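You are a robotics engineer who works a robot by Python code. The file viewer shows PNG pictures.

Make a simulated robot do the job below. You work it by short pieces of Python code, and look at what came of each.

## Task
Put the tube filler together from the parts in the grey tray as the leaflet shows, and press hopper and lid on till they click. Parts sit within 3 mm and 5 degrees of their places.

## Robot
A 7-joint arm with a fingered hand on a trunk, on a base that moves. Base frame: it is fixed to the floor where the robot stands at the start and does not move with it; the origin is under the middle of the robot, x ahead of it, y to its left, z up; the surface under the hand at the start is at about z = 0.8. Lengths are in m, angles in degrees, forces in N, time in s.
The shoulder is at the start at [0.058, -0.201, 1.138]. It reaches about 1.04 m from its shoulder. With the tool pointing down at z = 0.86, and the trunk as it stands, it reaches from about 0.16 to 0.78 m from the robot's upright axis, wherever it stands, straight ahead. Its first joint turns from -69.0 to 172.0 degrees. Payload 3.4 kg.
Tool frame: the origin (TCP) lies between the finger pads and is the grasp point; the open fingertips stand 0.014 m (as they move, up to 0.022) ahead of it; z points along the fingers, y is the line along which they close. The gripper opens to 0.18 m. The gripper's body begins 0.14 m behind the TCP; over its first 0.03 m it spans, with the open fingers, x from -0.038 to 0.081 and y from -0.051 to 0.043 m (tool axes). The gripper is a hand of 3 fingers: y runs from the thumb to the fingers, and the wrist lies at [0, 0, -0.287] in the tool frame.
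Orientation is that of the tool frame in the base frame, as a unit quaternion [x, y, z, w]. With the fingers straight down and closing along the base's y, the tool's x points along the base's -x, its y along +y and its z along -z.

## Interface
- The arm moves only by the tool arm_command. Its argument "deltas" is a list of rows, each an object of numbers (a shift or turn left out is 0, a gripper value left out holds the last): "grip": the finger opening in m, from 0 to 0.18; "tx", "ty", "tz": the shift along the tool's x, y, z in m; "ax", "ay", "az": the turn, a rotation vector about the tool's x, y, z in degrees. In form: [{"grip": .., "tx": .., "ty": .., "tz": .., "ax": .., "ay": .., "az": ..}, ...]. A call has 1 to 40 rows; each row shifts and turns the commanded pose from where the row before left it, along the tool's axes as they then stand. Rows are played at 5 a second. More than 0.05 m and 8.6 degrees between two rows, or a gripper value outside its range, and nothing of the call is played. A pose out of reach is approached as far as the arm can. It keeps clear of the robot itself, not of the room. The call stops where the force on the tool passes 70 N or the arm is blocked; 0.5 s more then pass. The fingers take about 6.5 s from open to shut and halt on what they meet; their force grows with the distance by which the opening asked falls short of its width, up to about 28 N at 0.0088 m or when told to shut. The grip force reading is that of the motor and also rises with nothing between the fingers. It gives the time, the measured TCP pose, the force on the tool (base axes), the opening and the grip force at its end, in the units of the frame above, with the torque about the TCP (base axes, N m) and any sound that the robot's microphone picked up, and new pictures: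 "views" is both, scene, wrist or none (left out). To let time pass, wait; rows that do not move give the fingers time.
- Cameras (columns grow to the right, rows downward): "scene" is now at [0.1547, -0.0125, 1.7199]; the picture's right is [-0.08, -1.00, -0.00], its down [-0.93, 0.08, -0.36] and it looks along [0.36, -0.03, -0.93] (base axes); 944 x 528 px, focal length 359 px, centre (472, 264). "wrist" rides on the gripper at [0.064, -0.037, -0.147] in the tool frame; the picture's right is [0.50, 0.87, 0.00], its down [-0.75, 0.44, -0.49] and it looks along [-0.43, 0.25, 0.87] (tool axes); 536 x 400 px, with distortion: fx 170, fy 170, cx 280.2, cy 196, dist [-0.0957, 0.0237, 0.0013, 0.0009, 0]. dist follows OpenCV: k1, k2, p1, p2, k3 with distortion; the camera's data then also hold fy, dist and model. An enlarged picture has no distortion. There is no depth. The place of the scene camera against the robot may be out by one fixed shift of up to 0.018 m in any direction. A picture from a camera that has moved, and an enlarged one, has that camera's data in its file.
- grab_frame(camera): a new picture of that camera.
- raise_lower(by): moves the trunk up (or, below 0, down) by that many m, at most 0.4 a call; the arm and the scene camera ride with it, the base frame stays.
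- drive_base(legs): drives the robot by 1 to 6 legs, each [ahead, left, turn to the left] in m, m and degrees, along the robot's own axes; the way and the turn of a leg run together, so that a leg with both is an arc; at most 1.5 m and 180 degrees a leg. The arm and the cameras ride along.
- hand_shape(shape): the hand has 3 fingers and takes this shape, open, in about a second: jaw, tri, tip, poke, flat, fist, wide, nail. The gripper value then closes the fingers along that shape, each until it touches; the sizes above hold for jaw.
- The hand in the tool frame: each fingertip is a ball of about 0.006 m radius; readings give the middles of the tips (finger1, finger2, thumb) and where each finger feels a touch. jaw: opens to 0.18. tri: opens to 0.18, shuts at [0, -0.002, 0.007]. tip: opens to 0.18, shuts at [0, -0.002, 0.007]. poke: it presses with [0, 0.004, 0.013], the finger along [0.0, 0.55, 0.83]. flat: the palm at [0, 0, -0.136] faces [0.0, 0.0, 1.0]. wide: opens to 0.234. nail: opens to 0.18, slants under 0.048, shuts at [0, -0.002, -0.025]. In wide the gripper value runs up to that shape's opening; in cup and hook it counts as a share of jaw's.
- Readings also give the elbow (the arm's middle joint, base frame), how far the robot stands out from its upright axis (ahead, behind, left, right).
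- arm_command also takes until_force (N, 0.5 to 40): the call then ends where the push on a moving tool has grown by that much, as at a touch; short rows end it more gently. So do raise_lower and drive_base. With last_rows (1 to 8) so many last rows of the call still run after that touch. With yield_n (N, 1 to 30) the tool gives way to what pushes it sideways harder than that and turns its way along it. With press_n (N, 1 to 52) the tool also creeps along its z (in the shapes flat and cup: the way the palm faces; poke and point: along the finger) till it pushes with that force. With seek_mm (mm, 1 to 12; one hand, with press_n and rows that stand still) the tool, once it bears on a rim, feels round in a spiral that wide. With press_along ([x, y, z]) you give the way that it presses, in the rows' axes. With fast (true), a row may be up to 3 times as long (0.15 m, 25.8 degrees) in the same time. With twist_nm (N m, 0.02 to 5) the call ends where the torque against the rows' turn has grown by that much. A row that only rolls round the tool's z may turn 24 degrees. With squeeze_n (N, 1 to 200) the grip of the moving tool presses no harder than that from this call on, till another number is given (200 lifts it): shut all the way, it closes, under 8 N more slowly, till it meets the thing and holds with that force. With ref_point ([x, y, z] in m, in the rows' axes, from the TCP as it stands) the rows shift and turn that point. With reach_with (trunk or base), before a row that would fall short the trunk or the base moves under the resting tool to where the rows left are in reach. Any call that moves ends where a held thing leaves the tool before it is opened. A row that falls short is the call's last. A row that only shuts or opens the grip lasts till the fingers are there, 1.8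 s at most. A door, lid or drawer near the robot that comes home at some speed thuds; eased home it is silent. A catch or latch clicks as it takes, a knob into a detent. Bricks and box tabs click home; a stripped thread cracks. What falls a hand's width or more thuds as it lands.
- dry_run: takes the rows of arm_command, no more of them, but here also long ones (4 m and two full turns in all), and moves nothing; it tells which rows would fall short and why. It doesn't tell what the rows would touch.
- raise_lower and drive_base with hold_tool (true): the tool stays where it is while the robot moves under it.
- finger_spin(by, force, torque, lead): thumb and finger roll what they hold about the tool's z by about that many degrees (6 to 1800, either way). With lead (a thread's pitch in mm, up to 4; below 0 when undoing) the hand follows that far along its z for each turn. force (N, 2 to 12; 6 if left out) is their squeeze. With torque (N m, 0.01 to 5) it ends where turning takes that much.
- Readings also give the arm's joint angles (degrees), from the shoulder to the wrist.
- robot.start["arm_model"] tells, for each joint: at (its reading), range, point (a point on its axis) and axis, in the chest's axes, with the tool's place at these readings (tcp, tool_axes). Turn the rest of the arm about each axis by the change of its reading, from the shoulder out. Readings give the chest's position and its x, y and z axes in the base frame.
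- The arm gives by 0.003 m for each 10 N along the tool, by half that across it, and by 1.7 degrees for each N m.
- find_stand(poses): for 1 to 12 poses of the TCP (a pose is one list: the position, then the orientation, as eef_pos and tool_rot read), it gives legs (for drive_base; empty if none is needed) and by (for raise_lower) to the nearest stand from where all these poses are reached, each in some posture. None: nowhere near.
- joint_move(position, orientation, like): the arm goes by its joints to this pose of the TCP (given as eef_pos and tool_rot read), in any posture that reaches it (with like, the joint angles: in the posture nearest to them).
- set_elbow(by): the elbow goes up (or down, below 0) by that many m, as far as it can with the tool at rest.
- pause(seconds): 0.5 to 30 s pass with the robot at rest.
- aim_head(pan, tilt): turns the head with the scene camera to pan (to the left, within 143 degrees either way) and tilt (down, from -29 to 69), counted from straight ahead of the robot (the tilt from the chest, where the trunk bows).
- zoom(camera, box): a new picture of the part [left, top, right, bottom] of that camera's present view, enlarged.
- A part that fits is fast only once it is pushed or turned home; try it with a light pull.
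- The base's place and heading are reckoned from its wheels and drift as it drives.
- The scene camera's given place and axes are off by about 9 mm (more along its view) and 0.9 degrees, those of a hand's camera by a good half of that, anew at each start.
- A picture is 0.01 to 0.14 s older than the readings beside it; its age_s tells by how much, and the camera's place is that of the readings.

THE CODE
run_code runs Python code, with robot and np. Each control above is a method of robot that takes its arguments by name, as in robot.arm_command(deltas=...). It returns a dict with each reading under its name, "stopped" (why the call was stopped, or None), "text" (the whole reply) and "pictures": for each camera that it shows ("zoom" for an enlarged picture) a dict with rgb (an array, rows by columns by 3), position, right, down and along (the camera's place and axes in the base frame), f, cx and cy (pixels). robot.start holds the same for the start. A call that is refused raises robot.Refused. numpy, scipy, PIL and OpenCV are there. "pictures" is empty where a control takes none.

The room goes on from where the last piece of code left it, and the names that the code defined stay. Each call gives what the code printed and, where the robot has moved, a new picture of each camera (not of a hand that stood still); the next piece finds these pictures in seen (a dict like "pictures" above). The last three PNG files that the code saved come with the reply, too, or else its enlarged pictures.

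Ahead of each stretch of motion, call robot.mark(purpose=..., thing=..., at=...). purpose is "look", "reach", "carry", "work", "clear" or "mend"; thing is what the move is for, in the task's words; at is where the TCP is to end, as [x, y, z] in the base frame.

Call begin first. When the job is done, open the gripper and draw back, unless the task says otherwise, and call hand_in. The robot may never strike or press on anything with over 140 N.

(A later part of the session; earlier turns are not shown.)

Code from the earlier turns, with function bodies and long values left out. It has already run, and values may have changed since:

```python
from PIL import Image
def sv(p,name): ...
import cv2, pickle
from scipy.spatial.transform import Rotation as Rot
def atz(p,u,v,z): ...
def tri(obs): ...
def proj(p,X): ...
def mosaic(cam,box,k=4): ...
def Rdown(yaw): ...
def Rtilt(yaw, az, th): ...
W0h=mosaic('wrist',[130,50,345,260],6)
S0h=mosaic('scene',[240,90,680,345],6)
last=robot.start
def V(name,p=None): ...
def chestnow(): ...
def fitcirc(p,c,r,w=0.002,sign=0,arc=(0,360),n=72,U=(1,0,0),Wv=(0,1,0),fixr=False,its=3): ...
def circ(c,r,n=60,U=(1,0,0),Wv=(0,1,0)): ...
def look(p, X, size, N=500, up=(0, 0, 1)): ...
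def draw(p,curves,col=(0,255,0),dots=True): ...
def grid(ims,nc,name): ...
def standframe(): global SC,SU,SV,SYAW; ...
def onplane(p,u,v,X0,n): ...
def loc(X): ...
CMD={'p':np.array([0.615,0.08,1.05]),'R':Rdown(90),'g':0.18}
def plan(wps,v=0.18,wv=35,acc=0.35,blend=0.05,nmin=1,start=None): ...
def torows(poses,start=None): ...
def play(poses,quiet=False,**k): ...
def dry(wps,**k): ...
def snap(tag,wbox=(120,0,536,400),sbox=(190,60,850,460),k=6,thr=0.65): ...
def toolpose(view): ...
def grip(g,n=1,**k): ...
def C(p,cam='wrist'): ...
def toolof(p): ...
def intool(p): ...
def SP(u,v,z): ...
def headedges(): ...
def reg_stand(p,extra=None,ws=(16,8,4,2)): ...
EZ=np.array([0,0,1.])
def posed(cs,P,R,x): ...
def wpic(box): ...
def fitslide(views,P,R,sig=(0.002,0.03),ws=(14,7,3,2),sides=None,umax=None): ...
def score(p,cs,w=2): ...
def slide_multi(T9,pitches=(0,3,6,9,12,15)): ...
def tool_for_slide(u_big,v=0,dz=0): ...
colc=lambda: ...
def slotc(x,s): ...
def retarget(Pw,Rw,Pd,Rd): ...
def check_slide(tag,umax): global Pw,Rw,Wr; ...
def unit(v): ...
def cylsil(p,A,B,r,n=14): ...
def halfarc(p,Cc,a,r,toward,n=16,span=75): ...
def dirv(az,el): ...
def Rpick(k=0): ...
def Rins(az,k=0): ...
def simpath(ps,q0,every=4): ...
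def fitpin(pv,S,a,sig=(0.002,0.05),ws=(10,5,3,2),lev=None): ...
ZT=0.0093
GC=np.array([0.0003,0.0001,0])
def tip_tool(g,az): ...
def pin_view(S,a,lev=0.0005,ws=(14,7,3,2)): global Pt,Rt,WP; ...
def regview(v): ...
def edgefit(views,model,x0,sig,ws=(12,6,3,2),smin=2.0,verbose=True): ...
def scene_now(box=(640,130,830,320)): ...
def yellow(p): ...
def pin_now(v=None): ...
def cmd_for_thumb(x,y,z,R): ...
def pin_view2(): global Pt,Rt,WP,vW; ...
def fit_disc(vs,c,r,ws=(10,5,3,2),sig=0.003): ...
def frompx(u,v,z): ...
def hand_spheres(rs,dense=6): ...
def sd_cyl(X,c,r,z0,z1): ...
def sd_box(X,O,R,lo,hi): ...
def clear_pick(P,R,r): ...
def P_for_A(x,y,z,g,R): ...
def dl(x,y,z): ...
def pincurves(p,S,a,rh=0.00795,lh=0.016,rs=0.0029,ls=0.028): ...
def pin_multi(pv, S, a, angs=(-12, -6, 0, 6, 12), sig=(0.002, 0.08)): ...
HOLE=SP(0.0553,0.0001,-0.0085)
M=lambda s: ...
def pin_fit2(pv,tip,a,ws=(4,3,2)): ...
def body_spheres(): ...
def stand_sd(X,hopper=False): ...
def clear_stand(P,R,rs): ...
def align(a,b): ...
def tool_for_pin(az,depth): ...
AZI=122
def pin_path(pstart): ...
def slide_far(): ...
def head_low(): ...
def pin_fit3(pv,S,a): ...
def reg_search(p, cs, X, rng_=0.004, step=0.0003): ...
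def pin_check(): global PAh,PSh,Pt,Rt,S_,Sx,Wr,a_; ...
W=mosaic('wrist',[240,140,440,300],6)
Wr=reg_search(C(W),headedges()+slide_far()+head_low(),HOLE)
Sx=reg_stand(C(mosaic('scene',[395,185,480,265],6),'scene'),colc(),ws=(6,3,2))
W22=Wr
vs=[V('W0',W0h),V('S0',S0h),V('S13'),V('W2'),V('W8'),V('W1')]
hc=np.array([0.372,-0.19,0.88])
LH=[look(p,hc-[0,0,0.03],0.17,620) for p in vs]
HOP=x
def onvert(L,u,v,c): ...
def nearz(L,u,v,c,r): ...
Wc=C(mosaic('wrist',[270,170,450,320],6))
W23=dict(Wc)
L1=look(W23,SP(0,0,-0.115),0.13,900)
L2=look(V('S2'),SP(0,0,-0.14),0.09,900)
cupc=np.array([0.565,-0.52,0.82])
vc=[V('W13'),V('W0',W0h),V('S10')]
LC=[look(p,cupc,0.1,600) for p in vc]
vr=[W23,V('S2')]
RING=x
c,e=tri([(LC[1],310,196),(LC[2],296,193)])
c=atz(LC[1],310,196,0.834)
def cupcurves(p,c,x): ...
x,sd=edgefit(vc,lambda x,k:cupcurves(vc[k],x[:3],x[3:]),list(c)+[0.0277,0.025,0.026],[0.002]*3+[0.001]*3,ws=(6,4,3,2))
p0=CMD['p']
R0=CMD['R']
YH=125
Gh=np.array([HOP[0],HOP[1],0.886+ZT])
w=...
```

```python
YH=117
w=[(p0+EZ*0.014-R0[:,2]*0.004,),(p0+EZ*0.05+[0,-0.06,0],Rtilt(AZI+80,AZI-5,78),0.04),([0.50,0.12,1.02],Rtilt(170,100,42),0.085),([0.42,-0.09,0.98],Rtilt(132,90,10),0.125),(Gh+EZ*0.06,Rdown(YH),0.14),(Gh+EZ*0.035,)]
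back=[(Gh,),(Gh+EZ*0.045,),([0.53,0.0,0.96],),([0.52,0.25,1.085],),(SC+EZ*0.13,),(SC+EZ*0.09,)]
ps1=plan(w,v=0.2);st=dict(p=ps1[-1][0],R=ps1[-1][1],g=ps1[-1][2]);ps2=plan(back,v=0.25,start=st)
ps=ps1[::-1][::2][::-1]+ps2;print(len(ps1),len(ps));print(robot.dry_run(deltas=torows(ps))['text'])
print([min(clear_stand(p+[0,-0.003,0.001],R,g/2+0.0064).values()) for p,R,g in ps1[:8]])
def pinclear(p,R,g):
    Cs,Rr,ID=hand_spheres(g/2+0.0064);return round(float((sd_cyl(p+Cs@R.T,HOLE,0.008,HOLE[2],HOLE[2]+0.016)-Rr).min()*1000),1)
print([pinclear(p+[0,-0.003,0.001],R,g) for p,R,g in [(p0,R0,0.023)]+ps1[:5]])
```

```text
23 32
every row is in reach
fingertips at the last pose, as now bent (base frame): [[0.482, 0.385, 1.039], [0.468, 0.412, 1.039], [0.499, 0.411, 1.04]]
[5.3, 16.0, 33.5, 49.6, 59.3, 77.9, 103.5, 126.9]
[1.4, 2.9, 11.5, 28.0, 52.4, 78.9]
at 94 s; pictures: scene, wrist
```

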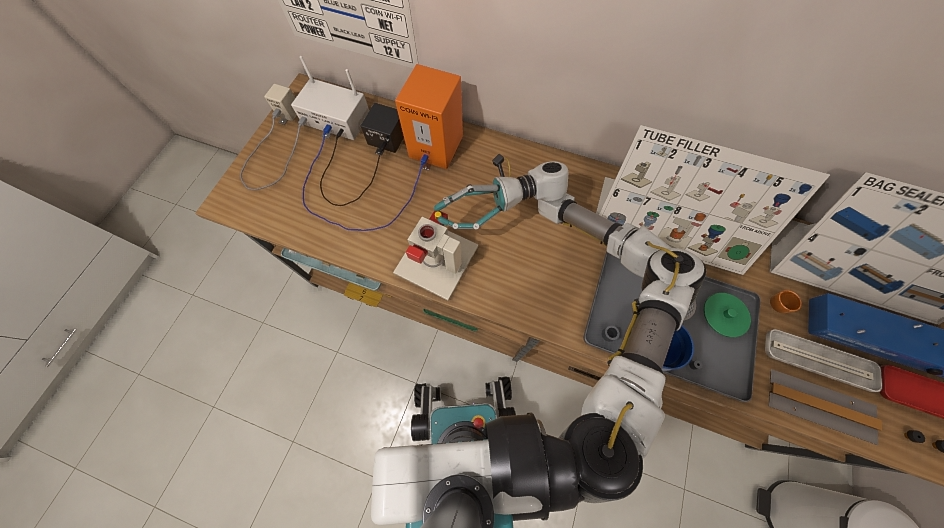

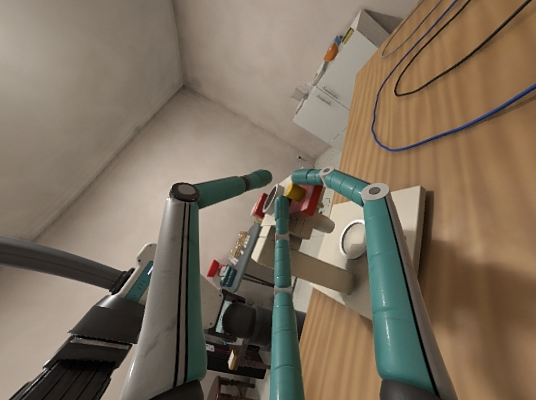

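```python
ps1=[(p,R,0.023 if i<2 else 0.14) for i,(p,R,g) in enumerate(plan(w,v=0.2,acc=0.25))]
robot.mark(purpose='reach',thing='hopper',at=[float(a) for a in Gh])
r=play(ps1)
def hopcurves(p,c,R=np.eye(3),foot=True):
    U,Wv=R[:,0],R[:,1];return [circ(c,HOP[3],120,U,Wv),circ(c,HOP[4],120,U,Wv)]
W=mosaic('wrist',[170,60,400,290],6);Wc=C(W);Wr=reg_search(Wc,hopcurves(Wc,HOP[:3]),HOP[:3],rng_=0.005)
Pt,Rt=toolof(W);Pt=Pt+Wr['position']-Wc['position'];print('tool',Pt,(Pt-CMD['p'])*1000,(Pt-HOP[:3])*1000,np.degrees(Rot.from_matrix(Rt@Rdown(YH).T).as_rotvec()))
zb=robot.zoom(camera='scene',box=[395,195,475,265])['pictures']['zoom']
grid([draw(Wr,hopcurves(Wr,HOP[:3]))],1,'a.png');sv(zb,'b.png')
```

```text
time: 99.3
eef_pos: [0.369, -0.1925, 0.9322]
tool_rot: [0.854, -0.52, 0.0, 0.0]
ft_force: [0.0, -0.7, 0.6]
wrist_torque: [-0.04, 0.01, 0.0]
finger_gap: 0.1411
finger_force: 0.0
shape: jaw
fingertips: [[0.0652, 0.0379, 0.0087], [-0.0649, 0.0374, 0.0081], [0.0002, -0.0759, 0.0072]]
joint angles: [103.6, 117.1, -78.6, 123.7, -83.3, 105.4, -2.5]
elbow: [0.0692, -0.3609, 1.1284]
joints allow a turn about the tool's z of: [170.0, -170.0]
stopped None | cmd [ 0.3683 -0.1914  0.9303] err mm [ 0.7 -1.1  1.9] deg [0.   0.   0.33] chest [0.0261, 0.2045, 1.1366]
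edgefit n [226] med 0.2 inl 1.0 sd [0.03 0.02 0.05]
shift mm [-0.23 -0.78  0.5 ]
tool [ 0.3685 -0.1922  0.9323] [ 0.2297 -0.8028  1.9854] [ 0.2297 -0.8028 29.2742] [ 0.0343 -0.0248  0.1697]
at 99 s; pictures: scene, wrist, a.png, b.png
```

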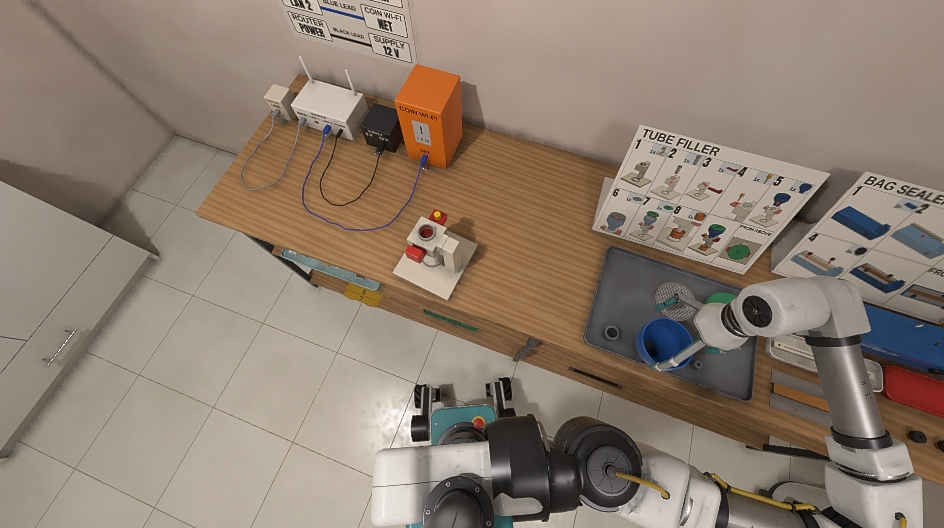

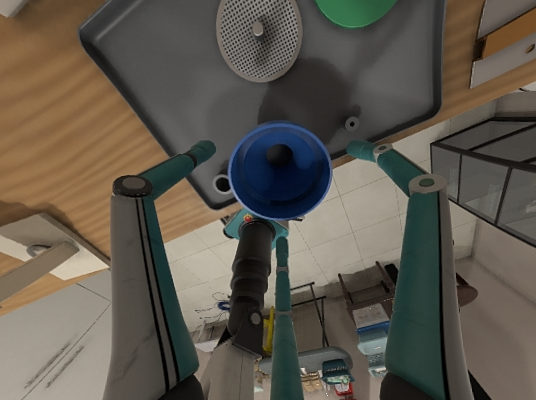

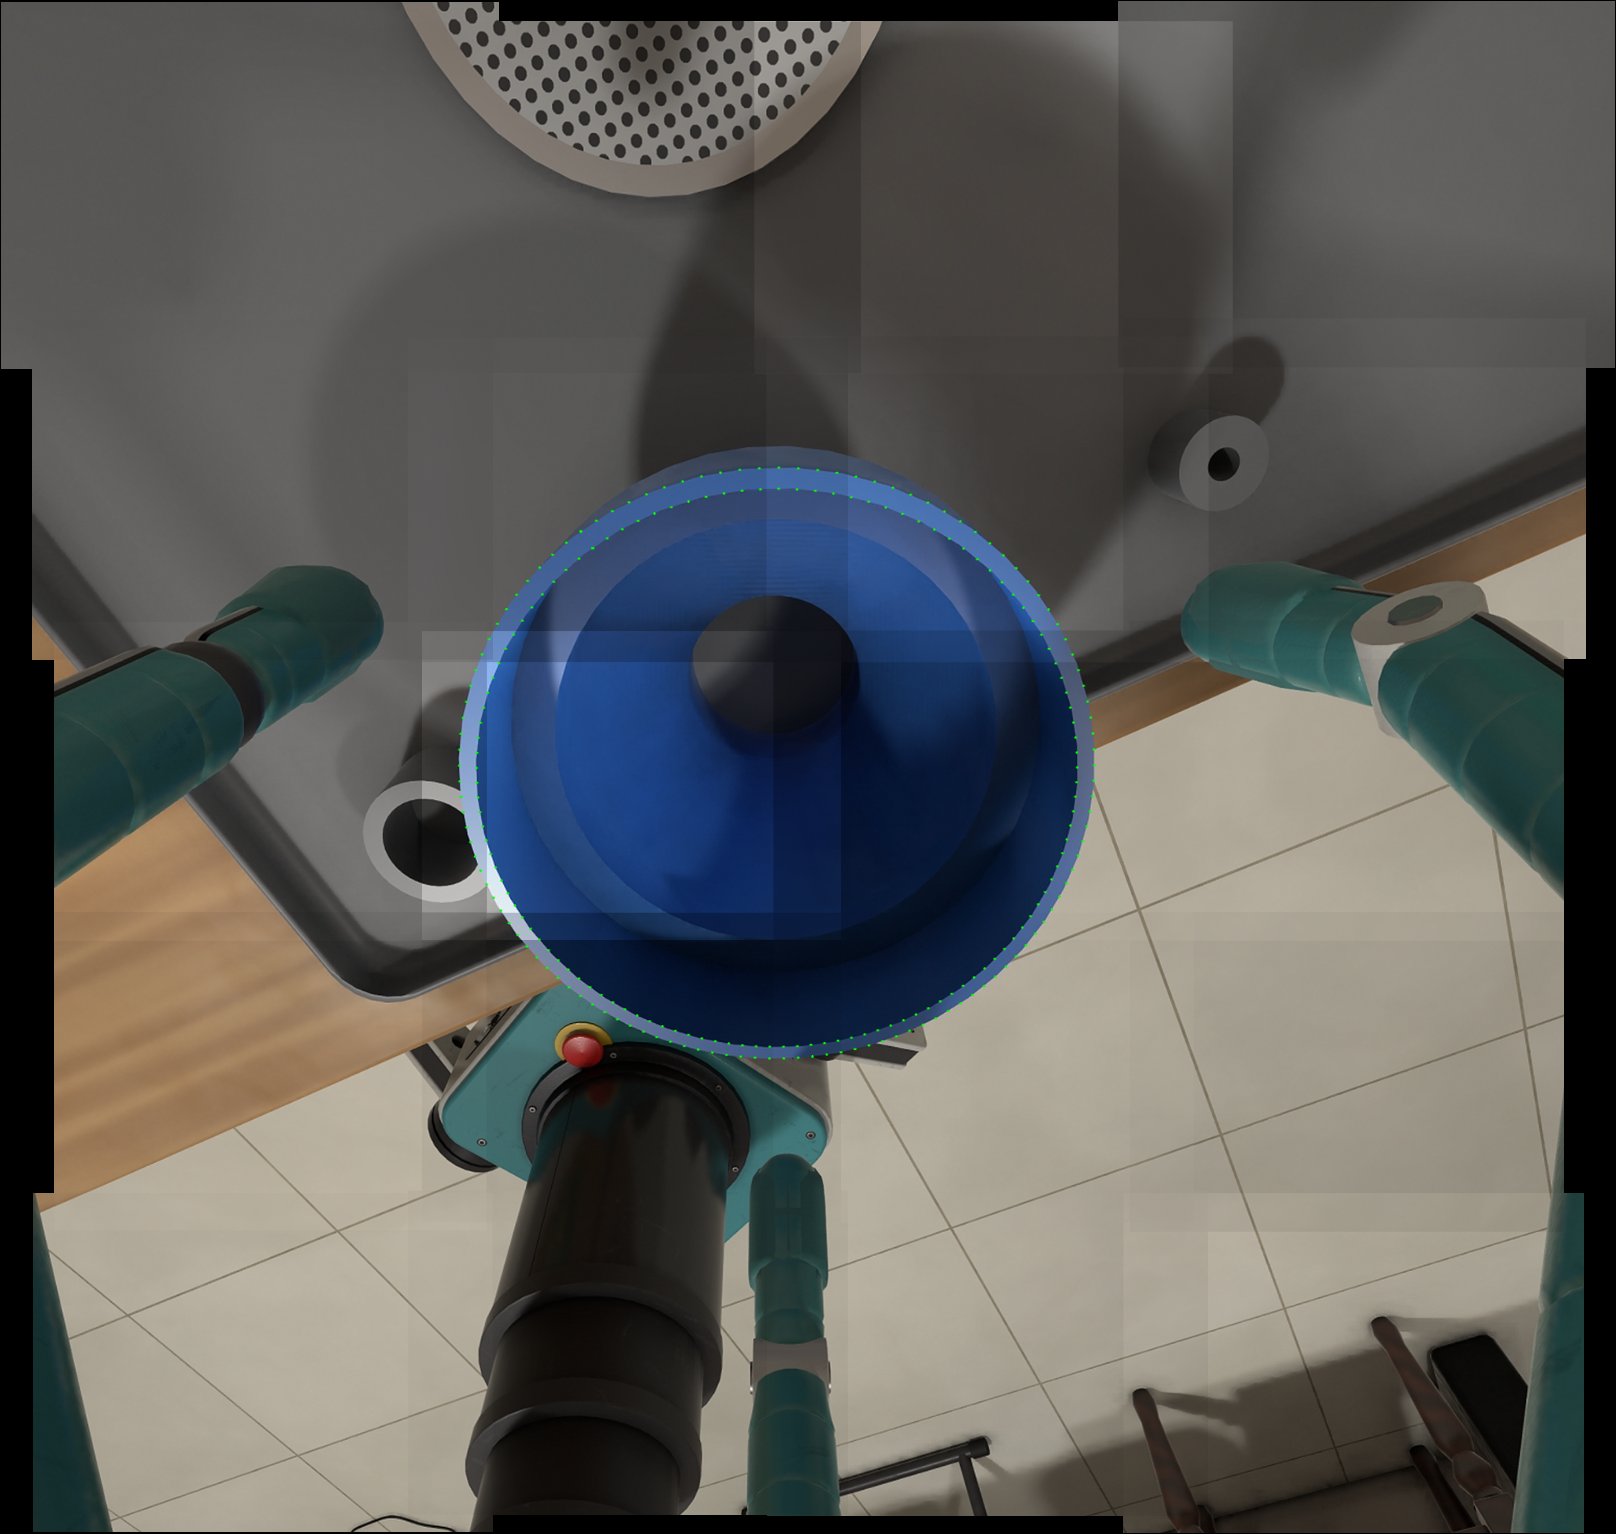

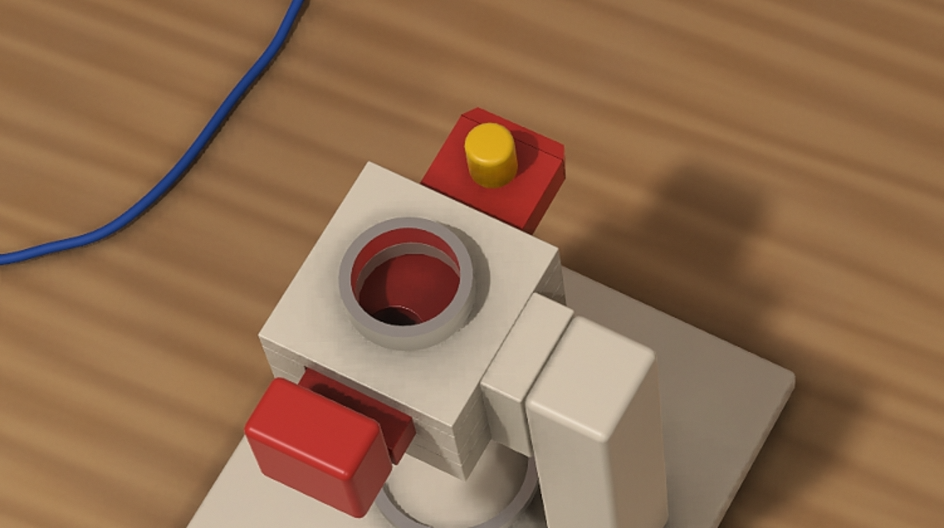

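```python
WH0=Wr
x,sd=edgefit([Wr,V('W0',W0h),V('W2')],lambda x,k:[circ([HOP[0],HOP[1],x[0]],x[1],120)],[0.8735,0.047],[0.002]*2,ws=(8,4,2));print('ledge',x);LEDGE=x
x,sd=edgefit([Wr,V('W0',W0h)],lambda x,k:[halfarc([Wr,V('W0',W0h)][k],np.array([HOP[0],HOP[1],0.803]),EZ,x[0],False,40,70)],[0.0215],[0.002],ws=(6,4,2));print('bore at foot',x)
d=np.array([HOP[0],HOP[1],0.885+ZT])-(Pt+Rt@GC);p1=CMD['p']+d
ps=plan([(p1,None,0.128)],v=0.07,acc=0.15);ps+=[(p1,CMD['R'],0.128),(p1,CMD['R'],0.109)]
r=play(ps,squeeze_n=14)
def hop_in_hand(c0,R0):
    W=mosaic('wrist',[190,90,380,280],6);T=intool(W)
    mod=lambda x,k:hopcurves(T,c0+x[:3],Rot.from_rotvec([x[3],x[4],0]).as_matrix()@R0)
    x,sd=edgefit([T],mod,[0]*5,[0.002]*3+[0.02]*2,ws=(8,5,3,2));R=Rot.from_rotvec([x[3],x[4],0]).as_matrix()@R0;print('hopper rim in hand',(c0+x[:3])*1000,np.degrees(R[:2,2]))
    return c0+x[:3],R
HCh,HRh=hop_in_hand(np.array([0,0,-0.0087]),np.eye(3))
```

```text
edgefit n [120, 120, 67] med 0.2 inl 0.97 sd [0.05 0.02]
ledge [0.8741 0.0459]
edgefit n [39, 40] med 0.19 inl 0.99 sd [0.05]
bore at foot [0.0216]
time: 102.3
eef_pos: [0.3665, -0.1905, 0.8927]
tool_rot: [0.854, -0.52, 0.0, 0.0]
ft_force: [0.3, 0.0, -0.2]
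mean force: [-0.05, 0.17, 0.22]
wrist_torque: [-0.04, 0.03, 0.02]
finger_gap: 0.1092
finger_force: 2.2
shape: jaw
fingertips: [[0.0531, 0.0312, 0.0062], [-0.053, 0.0315, 0.0071], [0.0003, -0.0619, 0.0069]]
touch: [[0.0487, 0.0295, 0.0075], [-0.0503, 0.029, 0.0073], [0.0008, -0.0577, 0.007]]
joint angles: [98.7, 118.9, -83.0, 125.1, -86.2, 97.0, -3.2]
elbow: [0.0588, -0.3576, 1.137]
joints allow a turn about the tool's z of: [170.0, -160.0]
stopped None | cmd [ 0.368  -0.1903  0.8923] err mm [-1.5 -0.2  0.4] deg [0.   0.   0.33] chest [0.0263, 0.2036, 1.1407]
edgefit n [228] med 0.2 inl 1.0 sd [0.02 0.03 0.06 1.29 1.27]
hopper rim in hand [ 0.7427  0.0912 -9.7505] [ 0.0219 -0.1185]
at 102 s; pictures: scene, wrist, 1149_zoom.png, 1150_zoom.png, 1151_zoom.png
```

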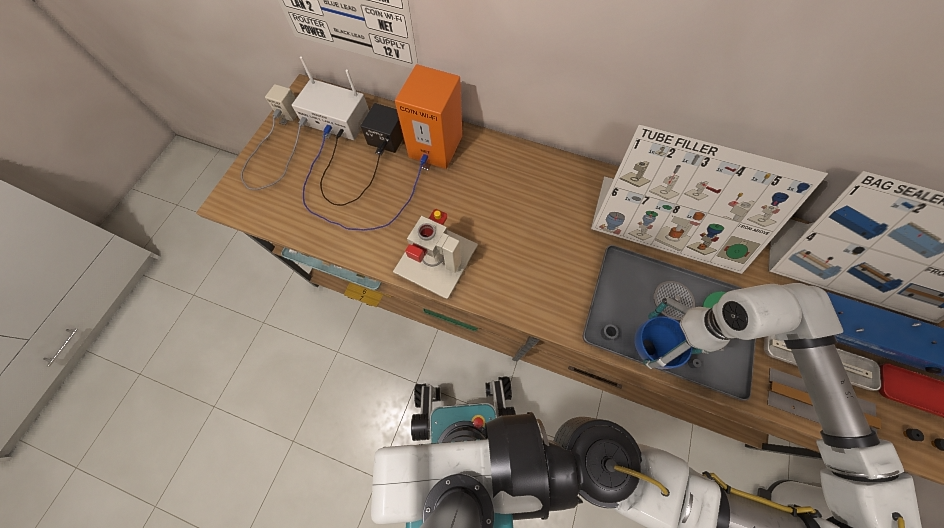

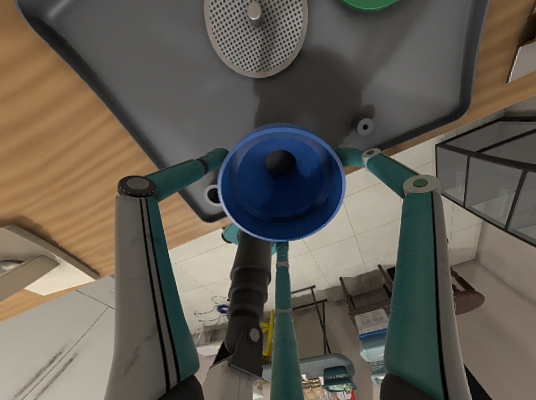

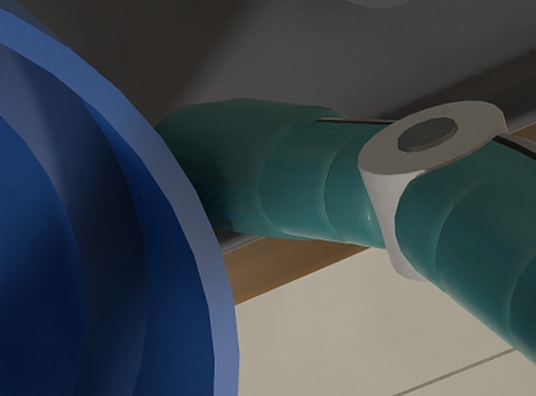

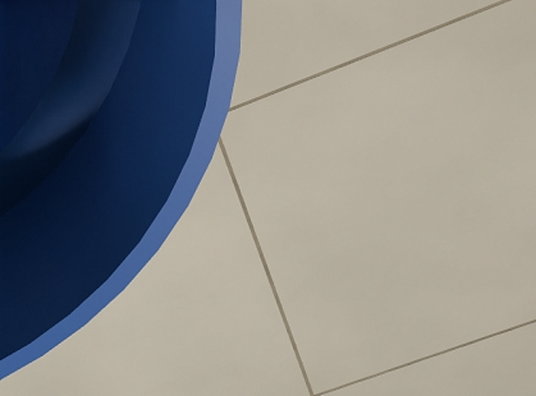

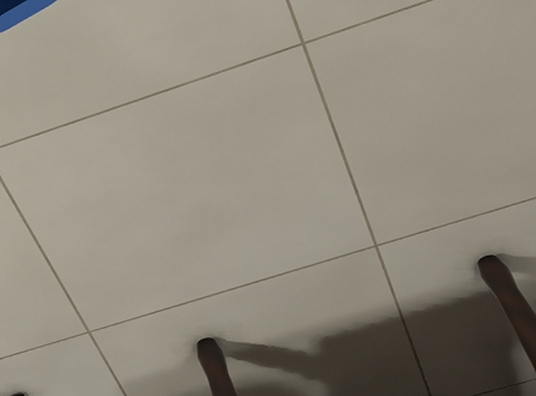

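```python
r=grip(0.103)
HCh,HRh=hop_in_hand(HCh,HRh)
p0=CMD['p'];Rh=CMD['R']
Hh=SC+EZ*(0.0102+0.008+0.100)-Rh@HCh
back=[(p0+EZ*0.045,),([0.53,0.0,0.965],),([0.52,0.25,1.095],),(Hh+[0.003,-0.015,0.022],),(Hh,)]
dry(back,v=0.2,acc=0.25);cp,cR=chestnow();ps=plan(back,v=0.2,acc=0.25);q=simpath(ps,last['joint angles'],3)
print(np.round([p-[0,0,0.09] for p,R,g in ps],3))
sv(robot.grab_frame(camera='wrist')['pictures']['wrist'],'a.png')
```

```text
time: 103.4
eef_pos: [0.3665, -0.1905, 0.8926]
tool_rot: [0.854, -0.52, 0.0, 0.0]
ft_force: [0.0, -0.2, 0.2]
mean force: [0.05, 0.07, -0.24]
wrist_torque: [0.01, 0.01, -0.03]
finger_gap: 0.107
finger_force: 13.1
shape: jaw
fingertips: [[0.052, 0.0309, 0.0067], [-0.053, 0.0315, 0.0071], [-0.0009, -0.0599, 0.007]]
touch: [[0.0486, 0.0291, 0.0074], [-0.0502, 0.029, 0.0075], [0.0, -0.057, 0.006]]
joint angles: [98.7, 118.9, -83.0, 125.1, -86.2, 97.0, -3.2]
elbow: [0.0588, -0.3576, 1.137]
joints allow a turn about the tool's z of: [170.0, -160.0]
stopped None | cmd [ 0.368  -0.1903  0.8923] err mm [-1.5 -0.2  0.3] deg [0.   0.   0.33] chest [0.0263, 0.2036, 1.1407]
edgefit n [225] med 0.2 inl 0.99 sd [0.02 0.03 0.06 1.27 1.27]
hopper rim in hand [ 0.5692  0.5461 -9.8902] [ 0.1144 -0.1806]
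23 every row is in reach
fingertips at the last pose, as now bent (base frame): [[0.479, 0.344, 1.058], [0.431, 0.437, 1.058], [0.536, 0.431, 1.058]]
0 [ 99. 119. -83. 124. -86.  97.  -3.] 0.0 0.0 elbow [ 0.06 -0.36  1.14] wrist [ 0.37 -0.19  1.18]
3 [ 99. 111. -76. 123. -82. 104.   2.] 0.0 0.0 elbow [ 0.11 -0.36  1.14] wrist [ 0.39 -0.17  1.23]
6 [ 99.  91. -75. 116. -83. 105.  17.] 0.0 0.0 elbow [ 0.24 -0.34  1.15] wrist [ 0.47 -0.08  1.24]
9 [101.  72. -75. 106. -84. 107.  26.] 0.0 0.0 elbow [ 0.35 -0.27  1.16] wrist [0.53 0.02 1.26]
12 [106.  56. -75. 101. -80. 111.  38.] 0.0 0.0 elbow [ 0.42 -0.19  1.18] wrist [0.53 0.12 1.32]
15 [111.  39. -75.  91. -78. 113.  46.] 0.0 0.0 elbow [ 0.46 -0.09  1.22] wrist [0.52 0.23 1.37]
18 [113.  23. -77.  82. -78. 111.  53.] 0.0 0.0 elbow [0.47 0.01 1.24] wrist [0.5  0.34 1.38]
21 [112.  15. -78.  77. -80. 108.  55.] 0.0 0.0 elbow [0.47 0.06 1.24] wrist [0.48 0.4  1.36]
22 [111.  15. -78.  77. -80. 108.  55.] 0.0 0.0 elbow [0.47 0.07 1.24] wrist [0.48 0.4  1.35]
[[ 0.368 -0.19   0.807]
 [ 0.368 -0.19   0.822]
 [ 0.371 -0.186  0.842]
 [ 0.389 -0.165  0.851]
 [ 0.415 -0.135  0.855]
 [ 0.44  -0.105  0.86 ]
 [ 0.466 -0.076  0.864]
 [ 0.491 -0.046  0.868]
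 [ 0.514 -0.015  0.874]
 [ 0.526  0.017  0.885]
 [ 0.528  0.052  0.902]
 [ 0.527  0.087  0.92 ]
 [ 0.525  0.122  0.938]
 [ 0.524  0.157  0.957]
 [ 0.522  0.192  0.975]
 [ 0.52   0.227  0.991]
 [ 0.515  0.264  1.001]
 [ 0.507  0.301  1.002]
 [ 0.498  0.34   0.999]
 [ 0.49   0.373  0.997]
 [ 0.485  0.393  0.989]
 [ 0.483  0.402  0.978]
 [ 0.483  0.404  0.974]]
at 103 s; pictures: scene, wrist, a.png
```

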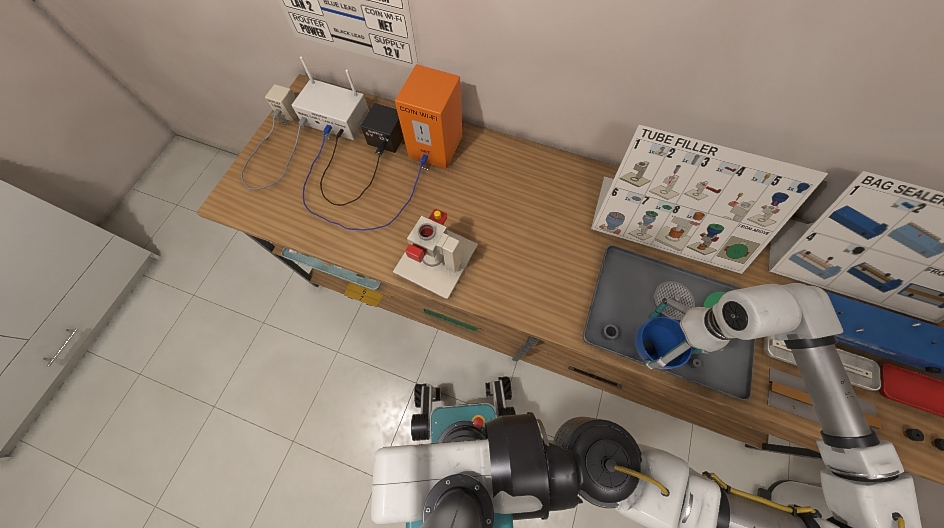

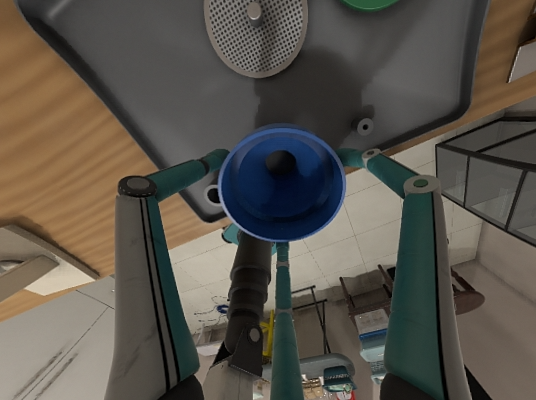

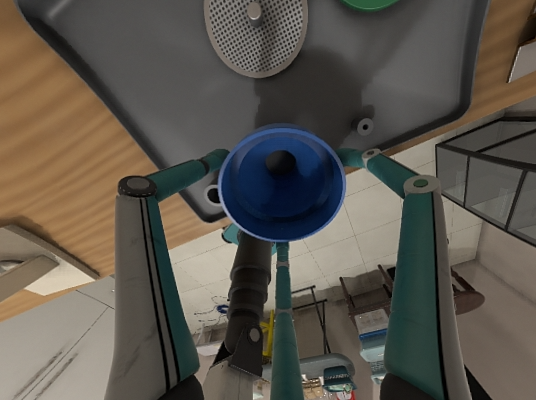

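```python
robot.mark(purpose='carry',thing='hopper',at=[float(a) for a in Hh-EZ*0.018])
r=play(ps)
def hopfull(p,c,R,bore=True):
    U,Wv,A=R[:,0],R[:,1],R[:,2]*np.sign(R[2,2])
    cs=[circ(c,HOP[3],120,U,Wv),circ(c,HOP[4],120,U,Wv),circ(c-A*(HOP[2]-LEDGE[0]),LEDGE[1],80,U,Wv),halfarc(p,c-A*0.0322,A,HOP[3],True,30,25 if p['f']<1500 else 60)]
    if bore: cs.append(halfarc(p,c-A*0.100,A,0.0216,False,30,60))
    return cs
snap('30',wbox=(170,40,400,280),sbox=(370,120,830,320));regview('S30')
Pt,Rt=toolpose('W30');c=Pt+Rt@HCh
La=look(V('W30'),SC+EZ*0.03,0.24,900);Lb=look(V('S30'),SC+EZ*0.05,0.17,900)
grid([draw(l,hopfull(l,c,Rt@HRh)+headedges()+colc()) for l in (La,Lb)],2,'a.png')
```

```text
time: 108.4
eef_pos: [0.4822, 0.4046, 1.0655]
tool_rot: [0.854, -0.52, 0.001, 0.0]
ft_force: [-0.3, 0.7, -1.4]
wrist_torque: [0.01, 0.01, -0.01]
finger_gap: 0.1071
finger_force: 13.2
shape: jaw
fingertips: [[0.052, 0.0309, 0.0067], [-0.053, 0.0315, 0.0071], [-0.0009, -0.0599, 0.007]]
touch: [[0.0493, 0.0294, 0.0072], [-0.0502, 0.0287, 0.0065], [0.0005, -0.0571, 0.0073]]
joint angles: [121.3, 16.4, -92.6, 78.3, -68.6, 98.7, 53.4]
elbow: [0.4542, 0.0564, 1.2877]
joints allow a turn about the tool's z of: [140.0, -220.0]
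stopped None | cmd [0.4828 0.4042 1.0639] err mm [-0.6  0.4  1.6] deg [-0.06 -0.1   0.33] chest [0.0268, 0.2086, 1.1407]
W 1
S 46
reg S30 46 [ 0.05  0.09 -0.08  0.01 -0.01  0.01] 0.12
at 108 s; pictures: scene, wrist, a.png
```

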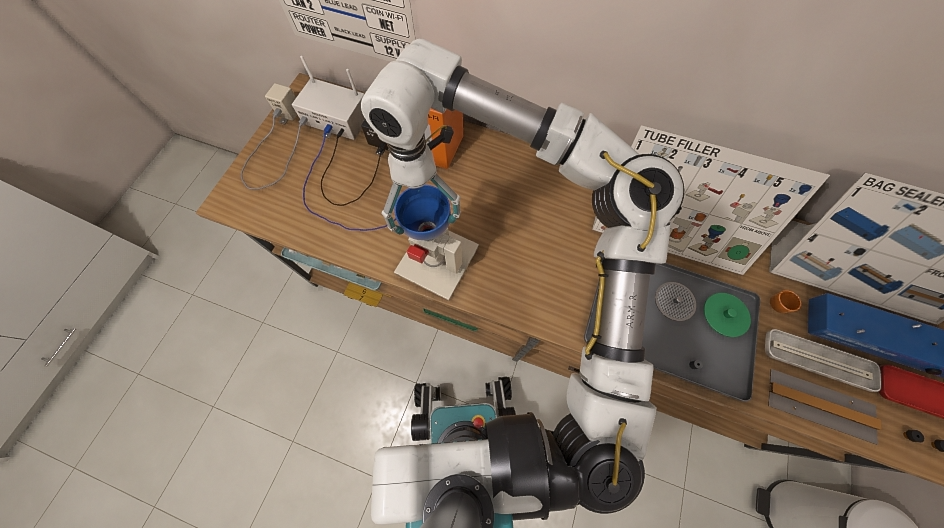

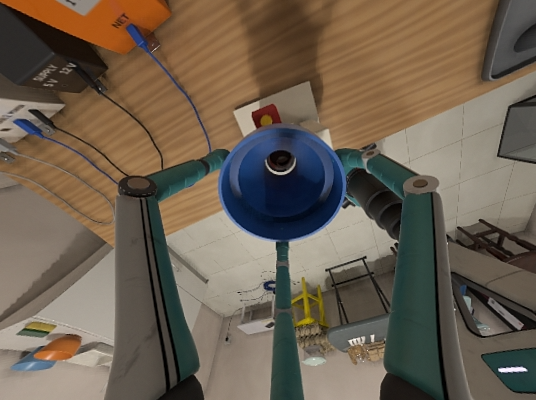

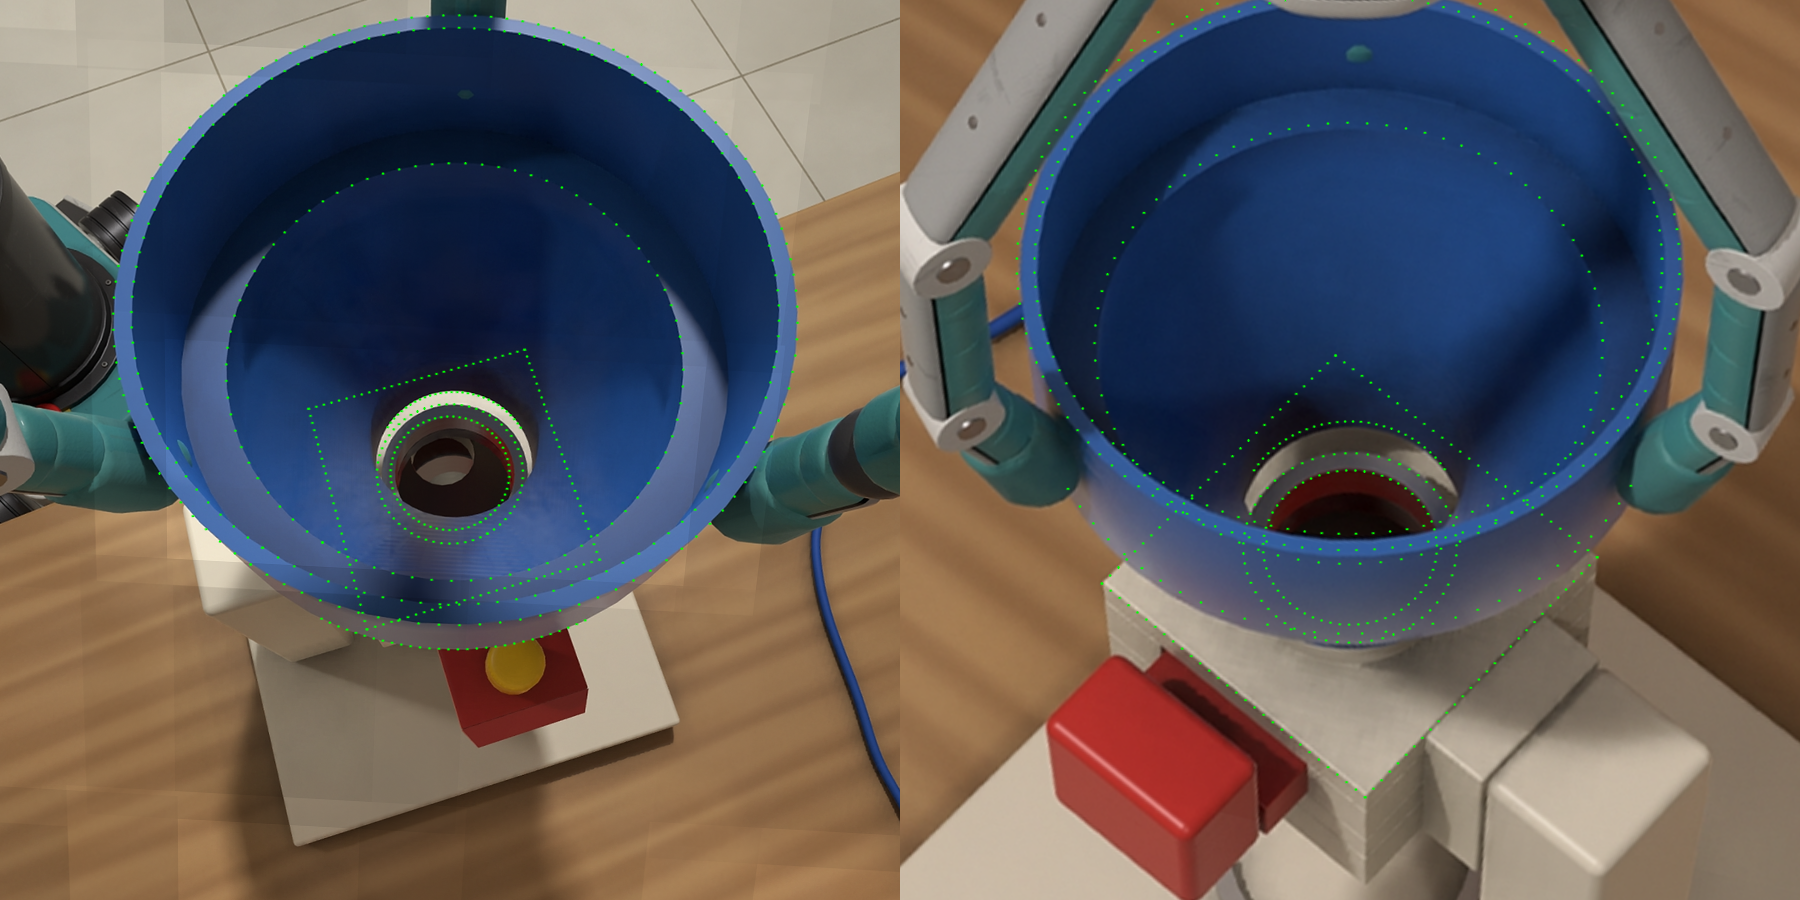

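```python
regview('W30')
S=V('S30');W=V('W30')
Pt,Rt=toolpose('W30');print(Pt,np.round(Rt,3))
c0=Pt+Rt@HCh;R0=Rt@HRh;print(c0,loc(c0),np.round(R0,3))
print(HOP,LEDGE)
def crop(p,X,h):
    uv=proj(p,np.atleast_2d(X))[0];l=int(max(0,uv[0]-h));t=int(max(0,uv[1]-h));q=dict(p);q['rgb']=np.ascontiguousarray(p['rgb'][t:t+2*h,l:l+2*h]);q['cx']=p['cx']-l;q['cy']=p['cy']-t;return q
def up(p,k):
    q=dict(p);q['rgb']=cv2.resize(np.asarray(p['rgb']),None,fx=k,fy=k,interpolation=cv2.INTER_CUBIC);q['f']=p['f']*k;q['cx']=p['cx']*k;q['cy']=p['cy']*k;return q
a=up(crop(S,SP(0,0,0.06),260),2);b=up(crop(W,c0,520),1)
Image.fromarray(draw(a,hopfull(a,c0,R0)+colc()+headedges())).save('a.png')
Image.fromarray(draw(b,hopfull(b,c0,R0)+colc()+headedges())).save('b.png')
```

```text
reg W30 1 [ 0.26  0.11  0.04 -0.03  0.09 -0.02] 0.14
[0.4829 0.4046 1.0656] [[ 0.458 -0.889  0.001]
 [-0.889 -0.458 -0.   ]
 [ 0.001 -0.001 -1.   ]]
[0.4827 0.4038 1.0754] [  0.1   0.4 119.8] [[ 0.458 -0.889  0.004]
 [-0.889 -0.458 -0.001]
 [ 0.003 -0.004 -1.   ]]
[ 0.3683 -0.1914  0.903   0.0579  0.0549] [0.8741 0.0459]
at 108 s; pictures: a.png, b.png
```

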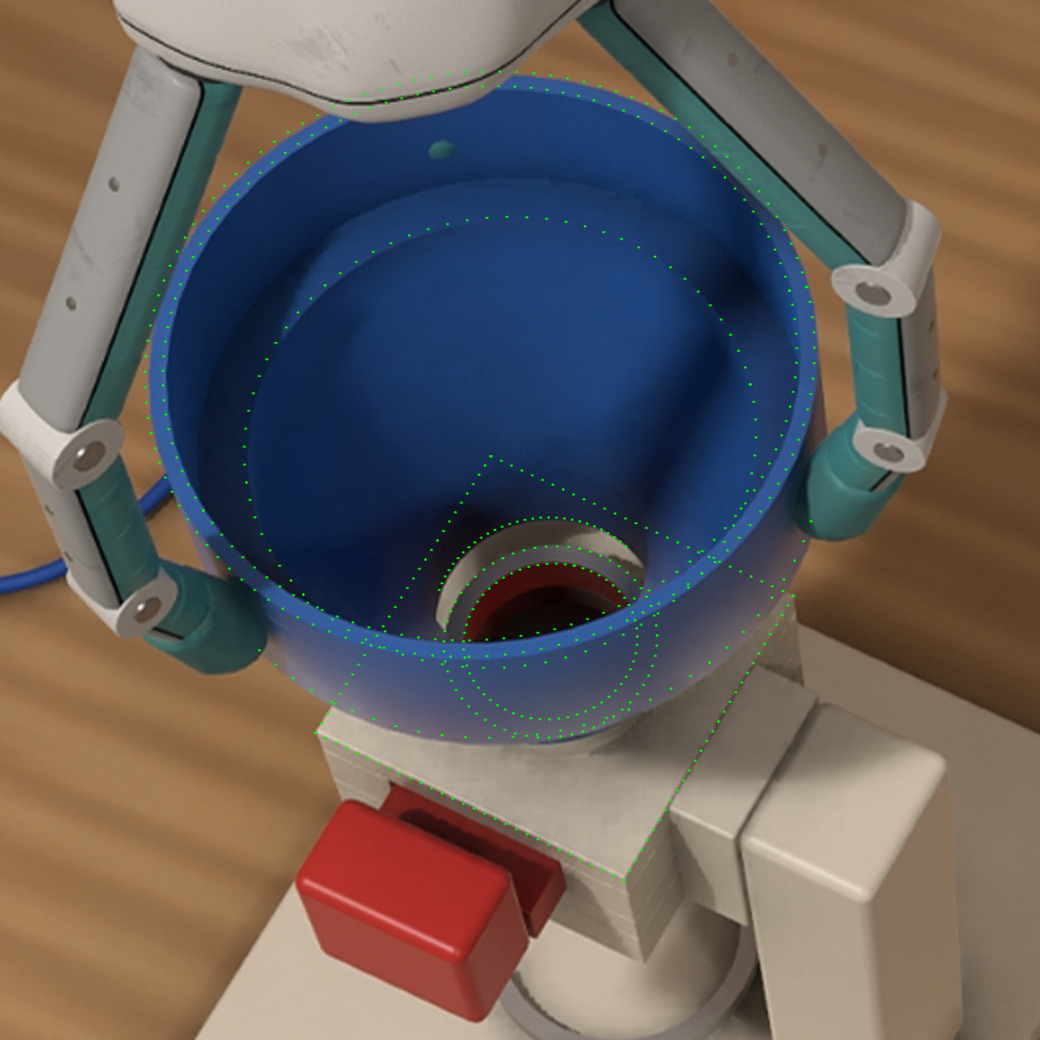

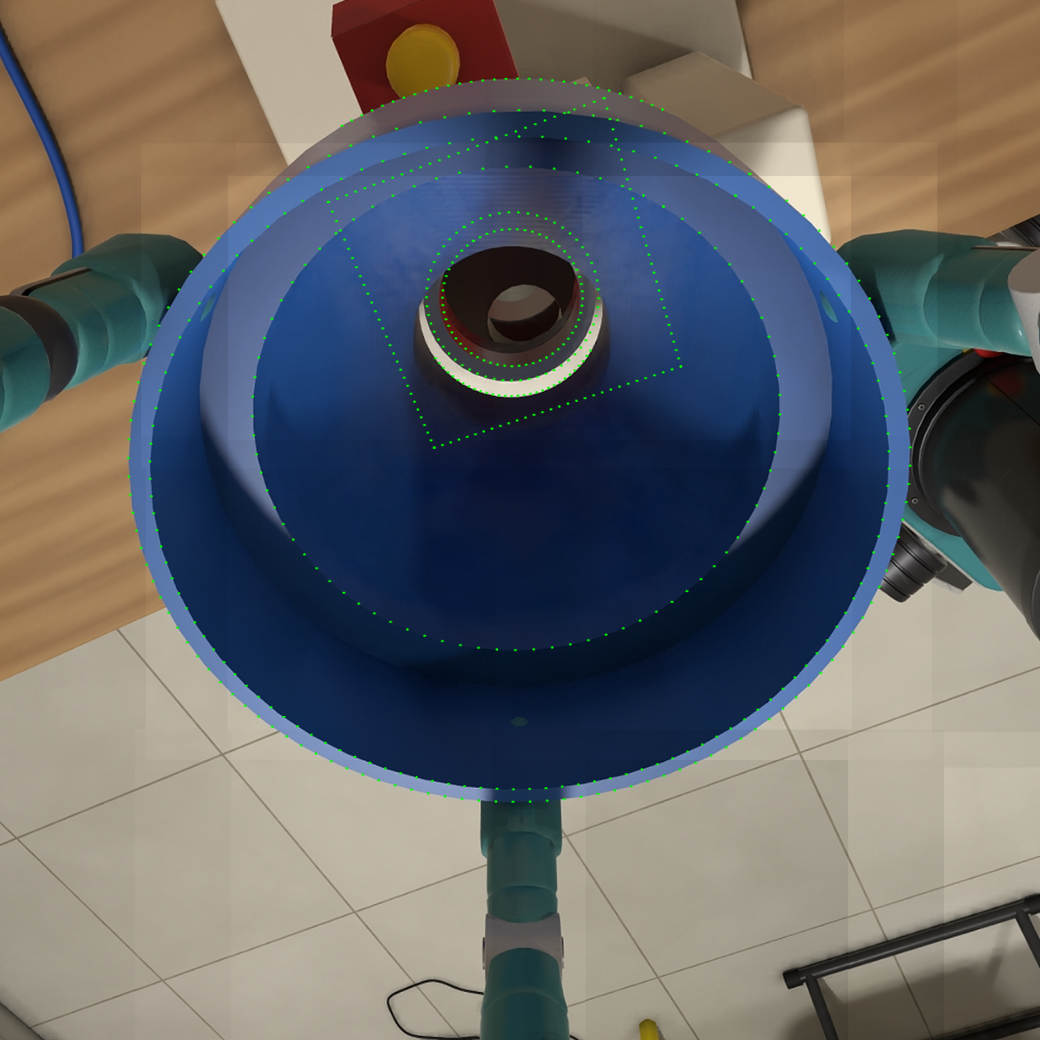

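```python
a=up(crop(S,SP(0,0,0.02),80),6);b=up(crop(W,SP(0,0,0.015),120),4)
Image.fromarray(draw(a,hopfull(a,c0,R0)[-1:]+colc())).save('a.png')
Image.fromarray(draw(b,hopfull(b,c0,R0)[-1:]+colc())).save('b.png')
for nm,p in (('S',S),('W',W)):
    cc=SP(0,0,0.0102)
    x1,_=edgefit([p],lambda x,k:[halfarc(p,cc+np.r_[x,0],EZ,r,False,40,65) for r in (0.0171,0.021)],[0,0],[0.002]*2,ws=(4,3,2))
    cb=c0-EZ*0.1+R0[:,2]*0.1*np.array([1,1,0])
    x2,_=edgefit([p],lambda x,k:[halfarc(p,cb+np.r_[x[:2],0],EZ,0.0216+x[2],False,60,85)],[0,0,0],[0.002]*3,ws=(4,3,2))
    print(nm,x1*1000,x2*1000,'bore - collar',(cb[:2]+x2[:2]-cc[:2]-x1)*1000, 'view dir',unit(cc-p['position']))
```

```text
edgefit n [76] med 0.02 inl 1.0 sd [0.08 0.1 ]
edgefit n [56] med 0.03 inl 1.0 sd [0.24 0.16 0.19]
S [ 0.3065 -0.0018] [-0.3814 -0.6303  0.0317] bore - collar [-0.1091 -0.3465] view dir [ 0.4055  0.216  -0.8882]
edgefit n [80] med 0.19 inl 1.0 sd [0.05 0.06]
edgefit n [60] med 0.01 inl 1.0 sd [0.12 0.09 0.1 ]
W [0.2201 0.7028] [-0.189   0.0763  0.0325] bore - collar [ 0.1697 -0.3445] view dir [-0.256   0.1497 -0.955 ]
at 108 s; pictures: a.png, b.png
```

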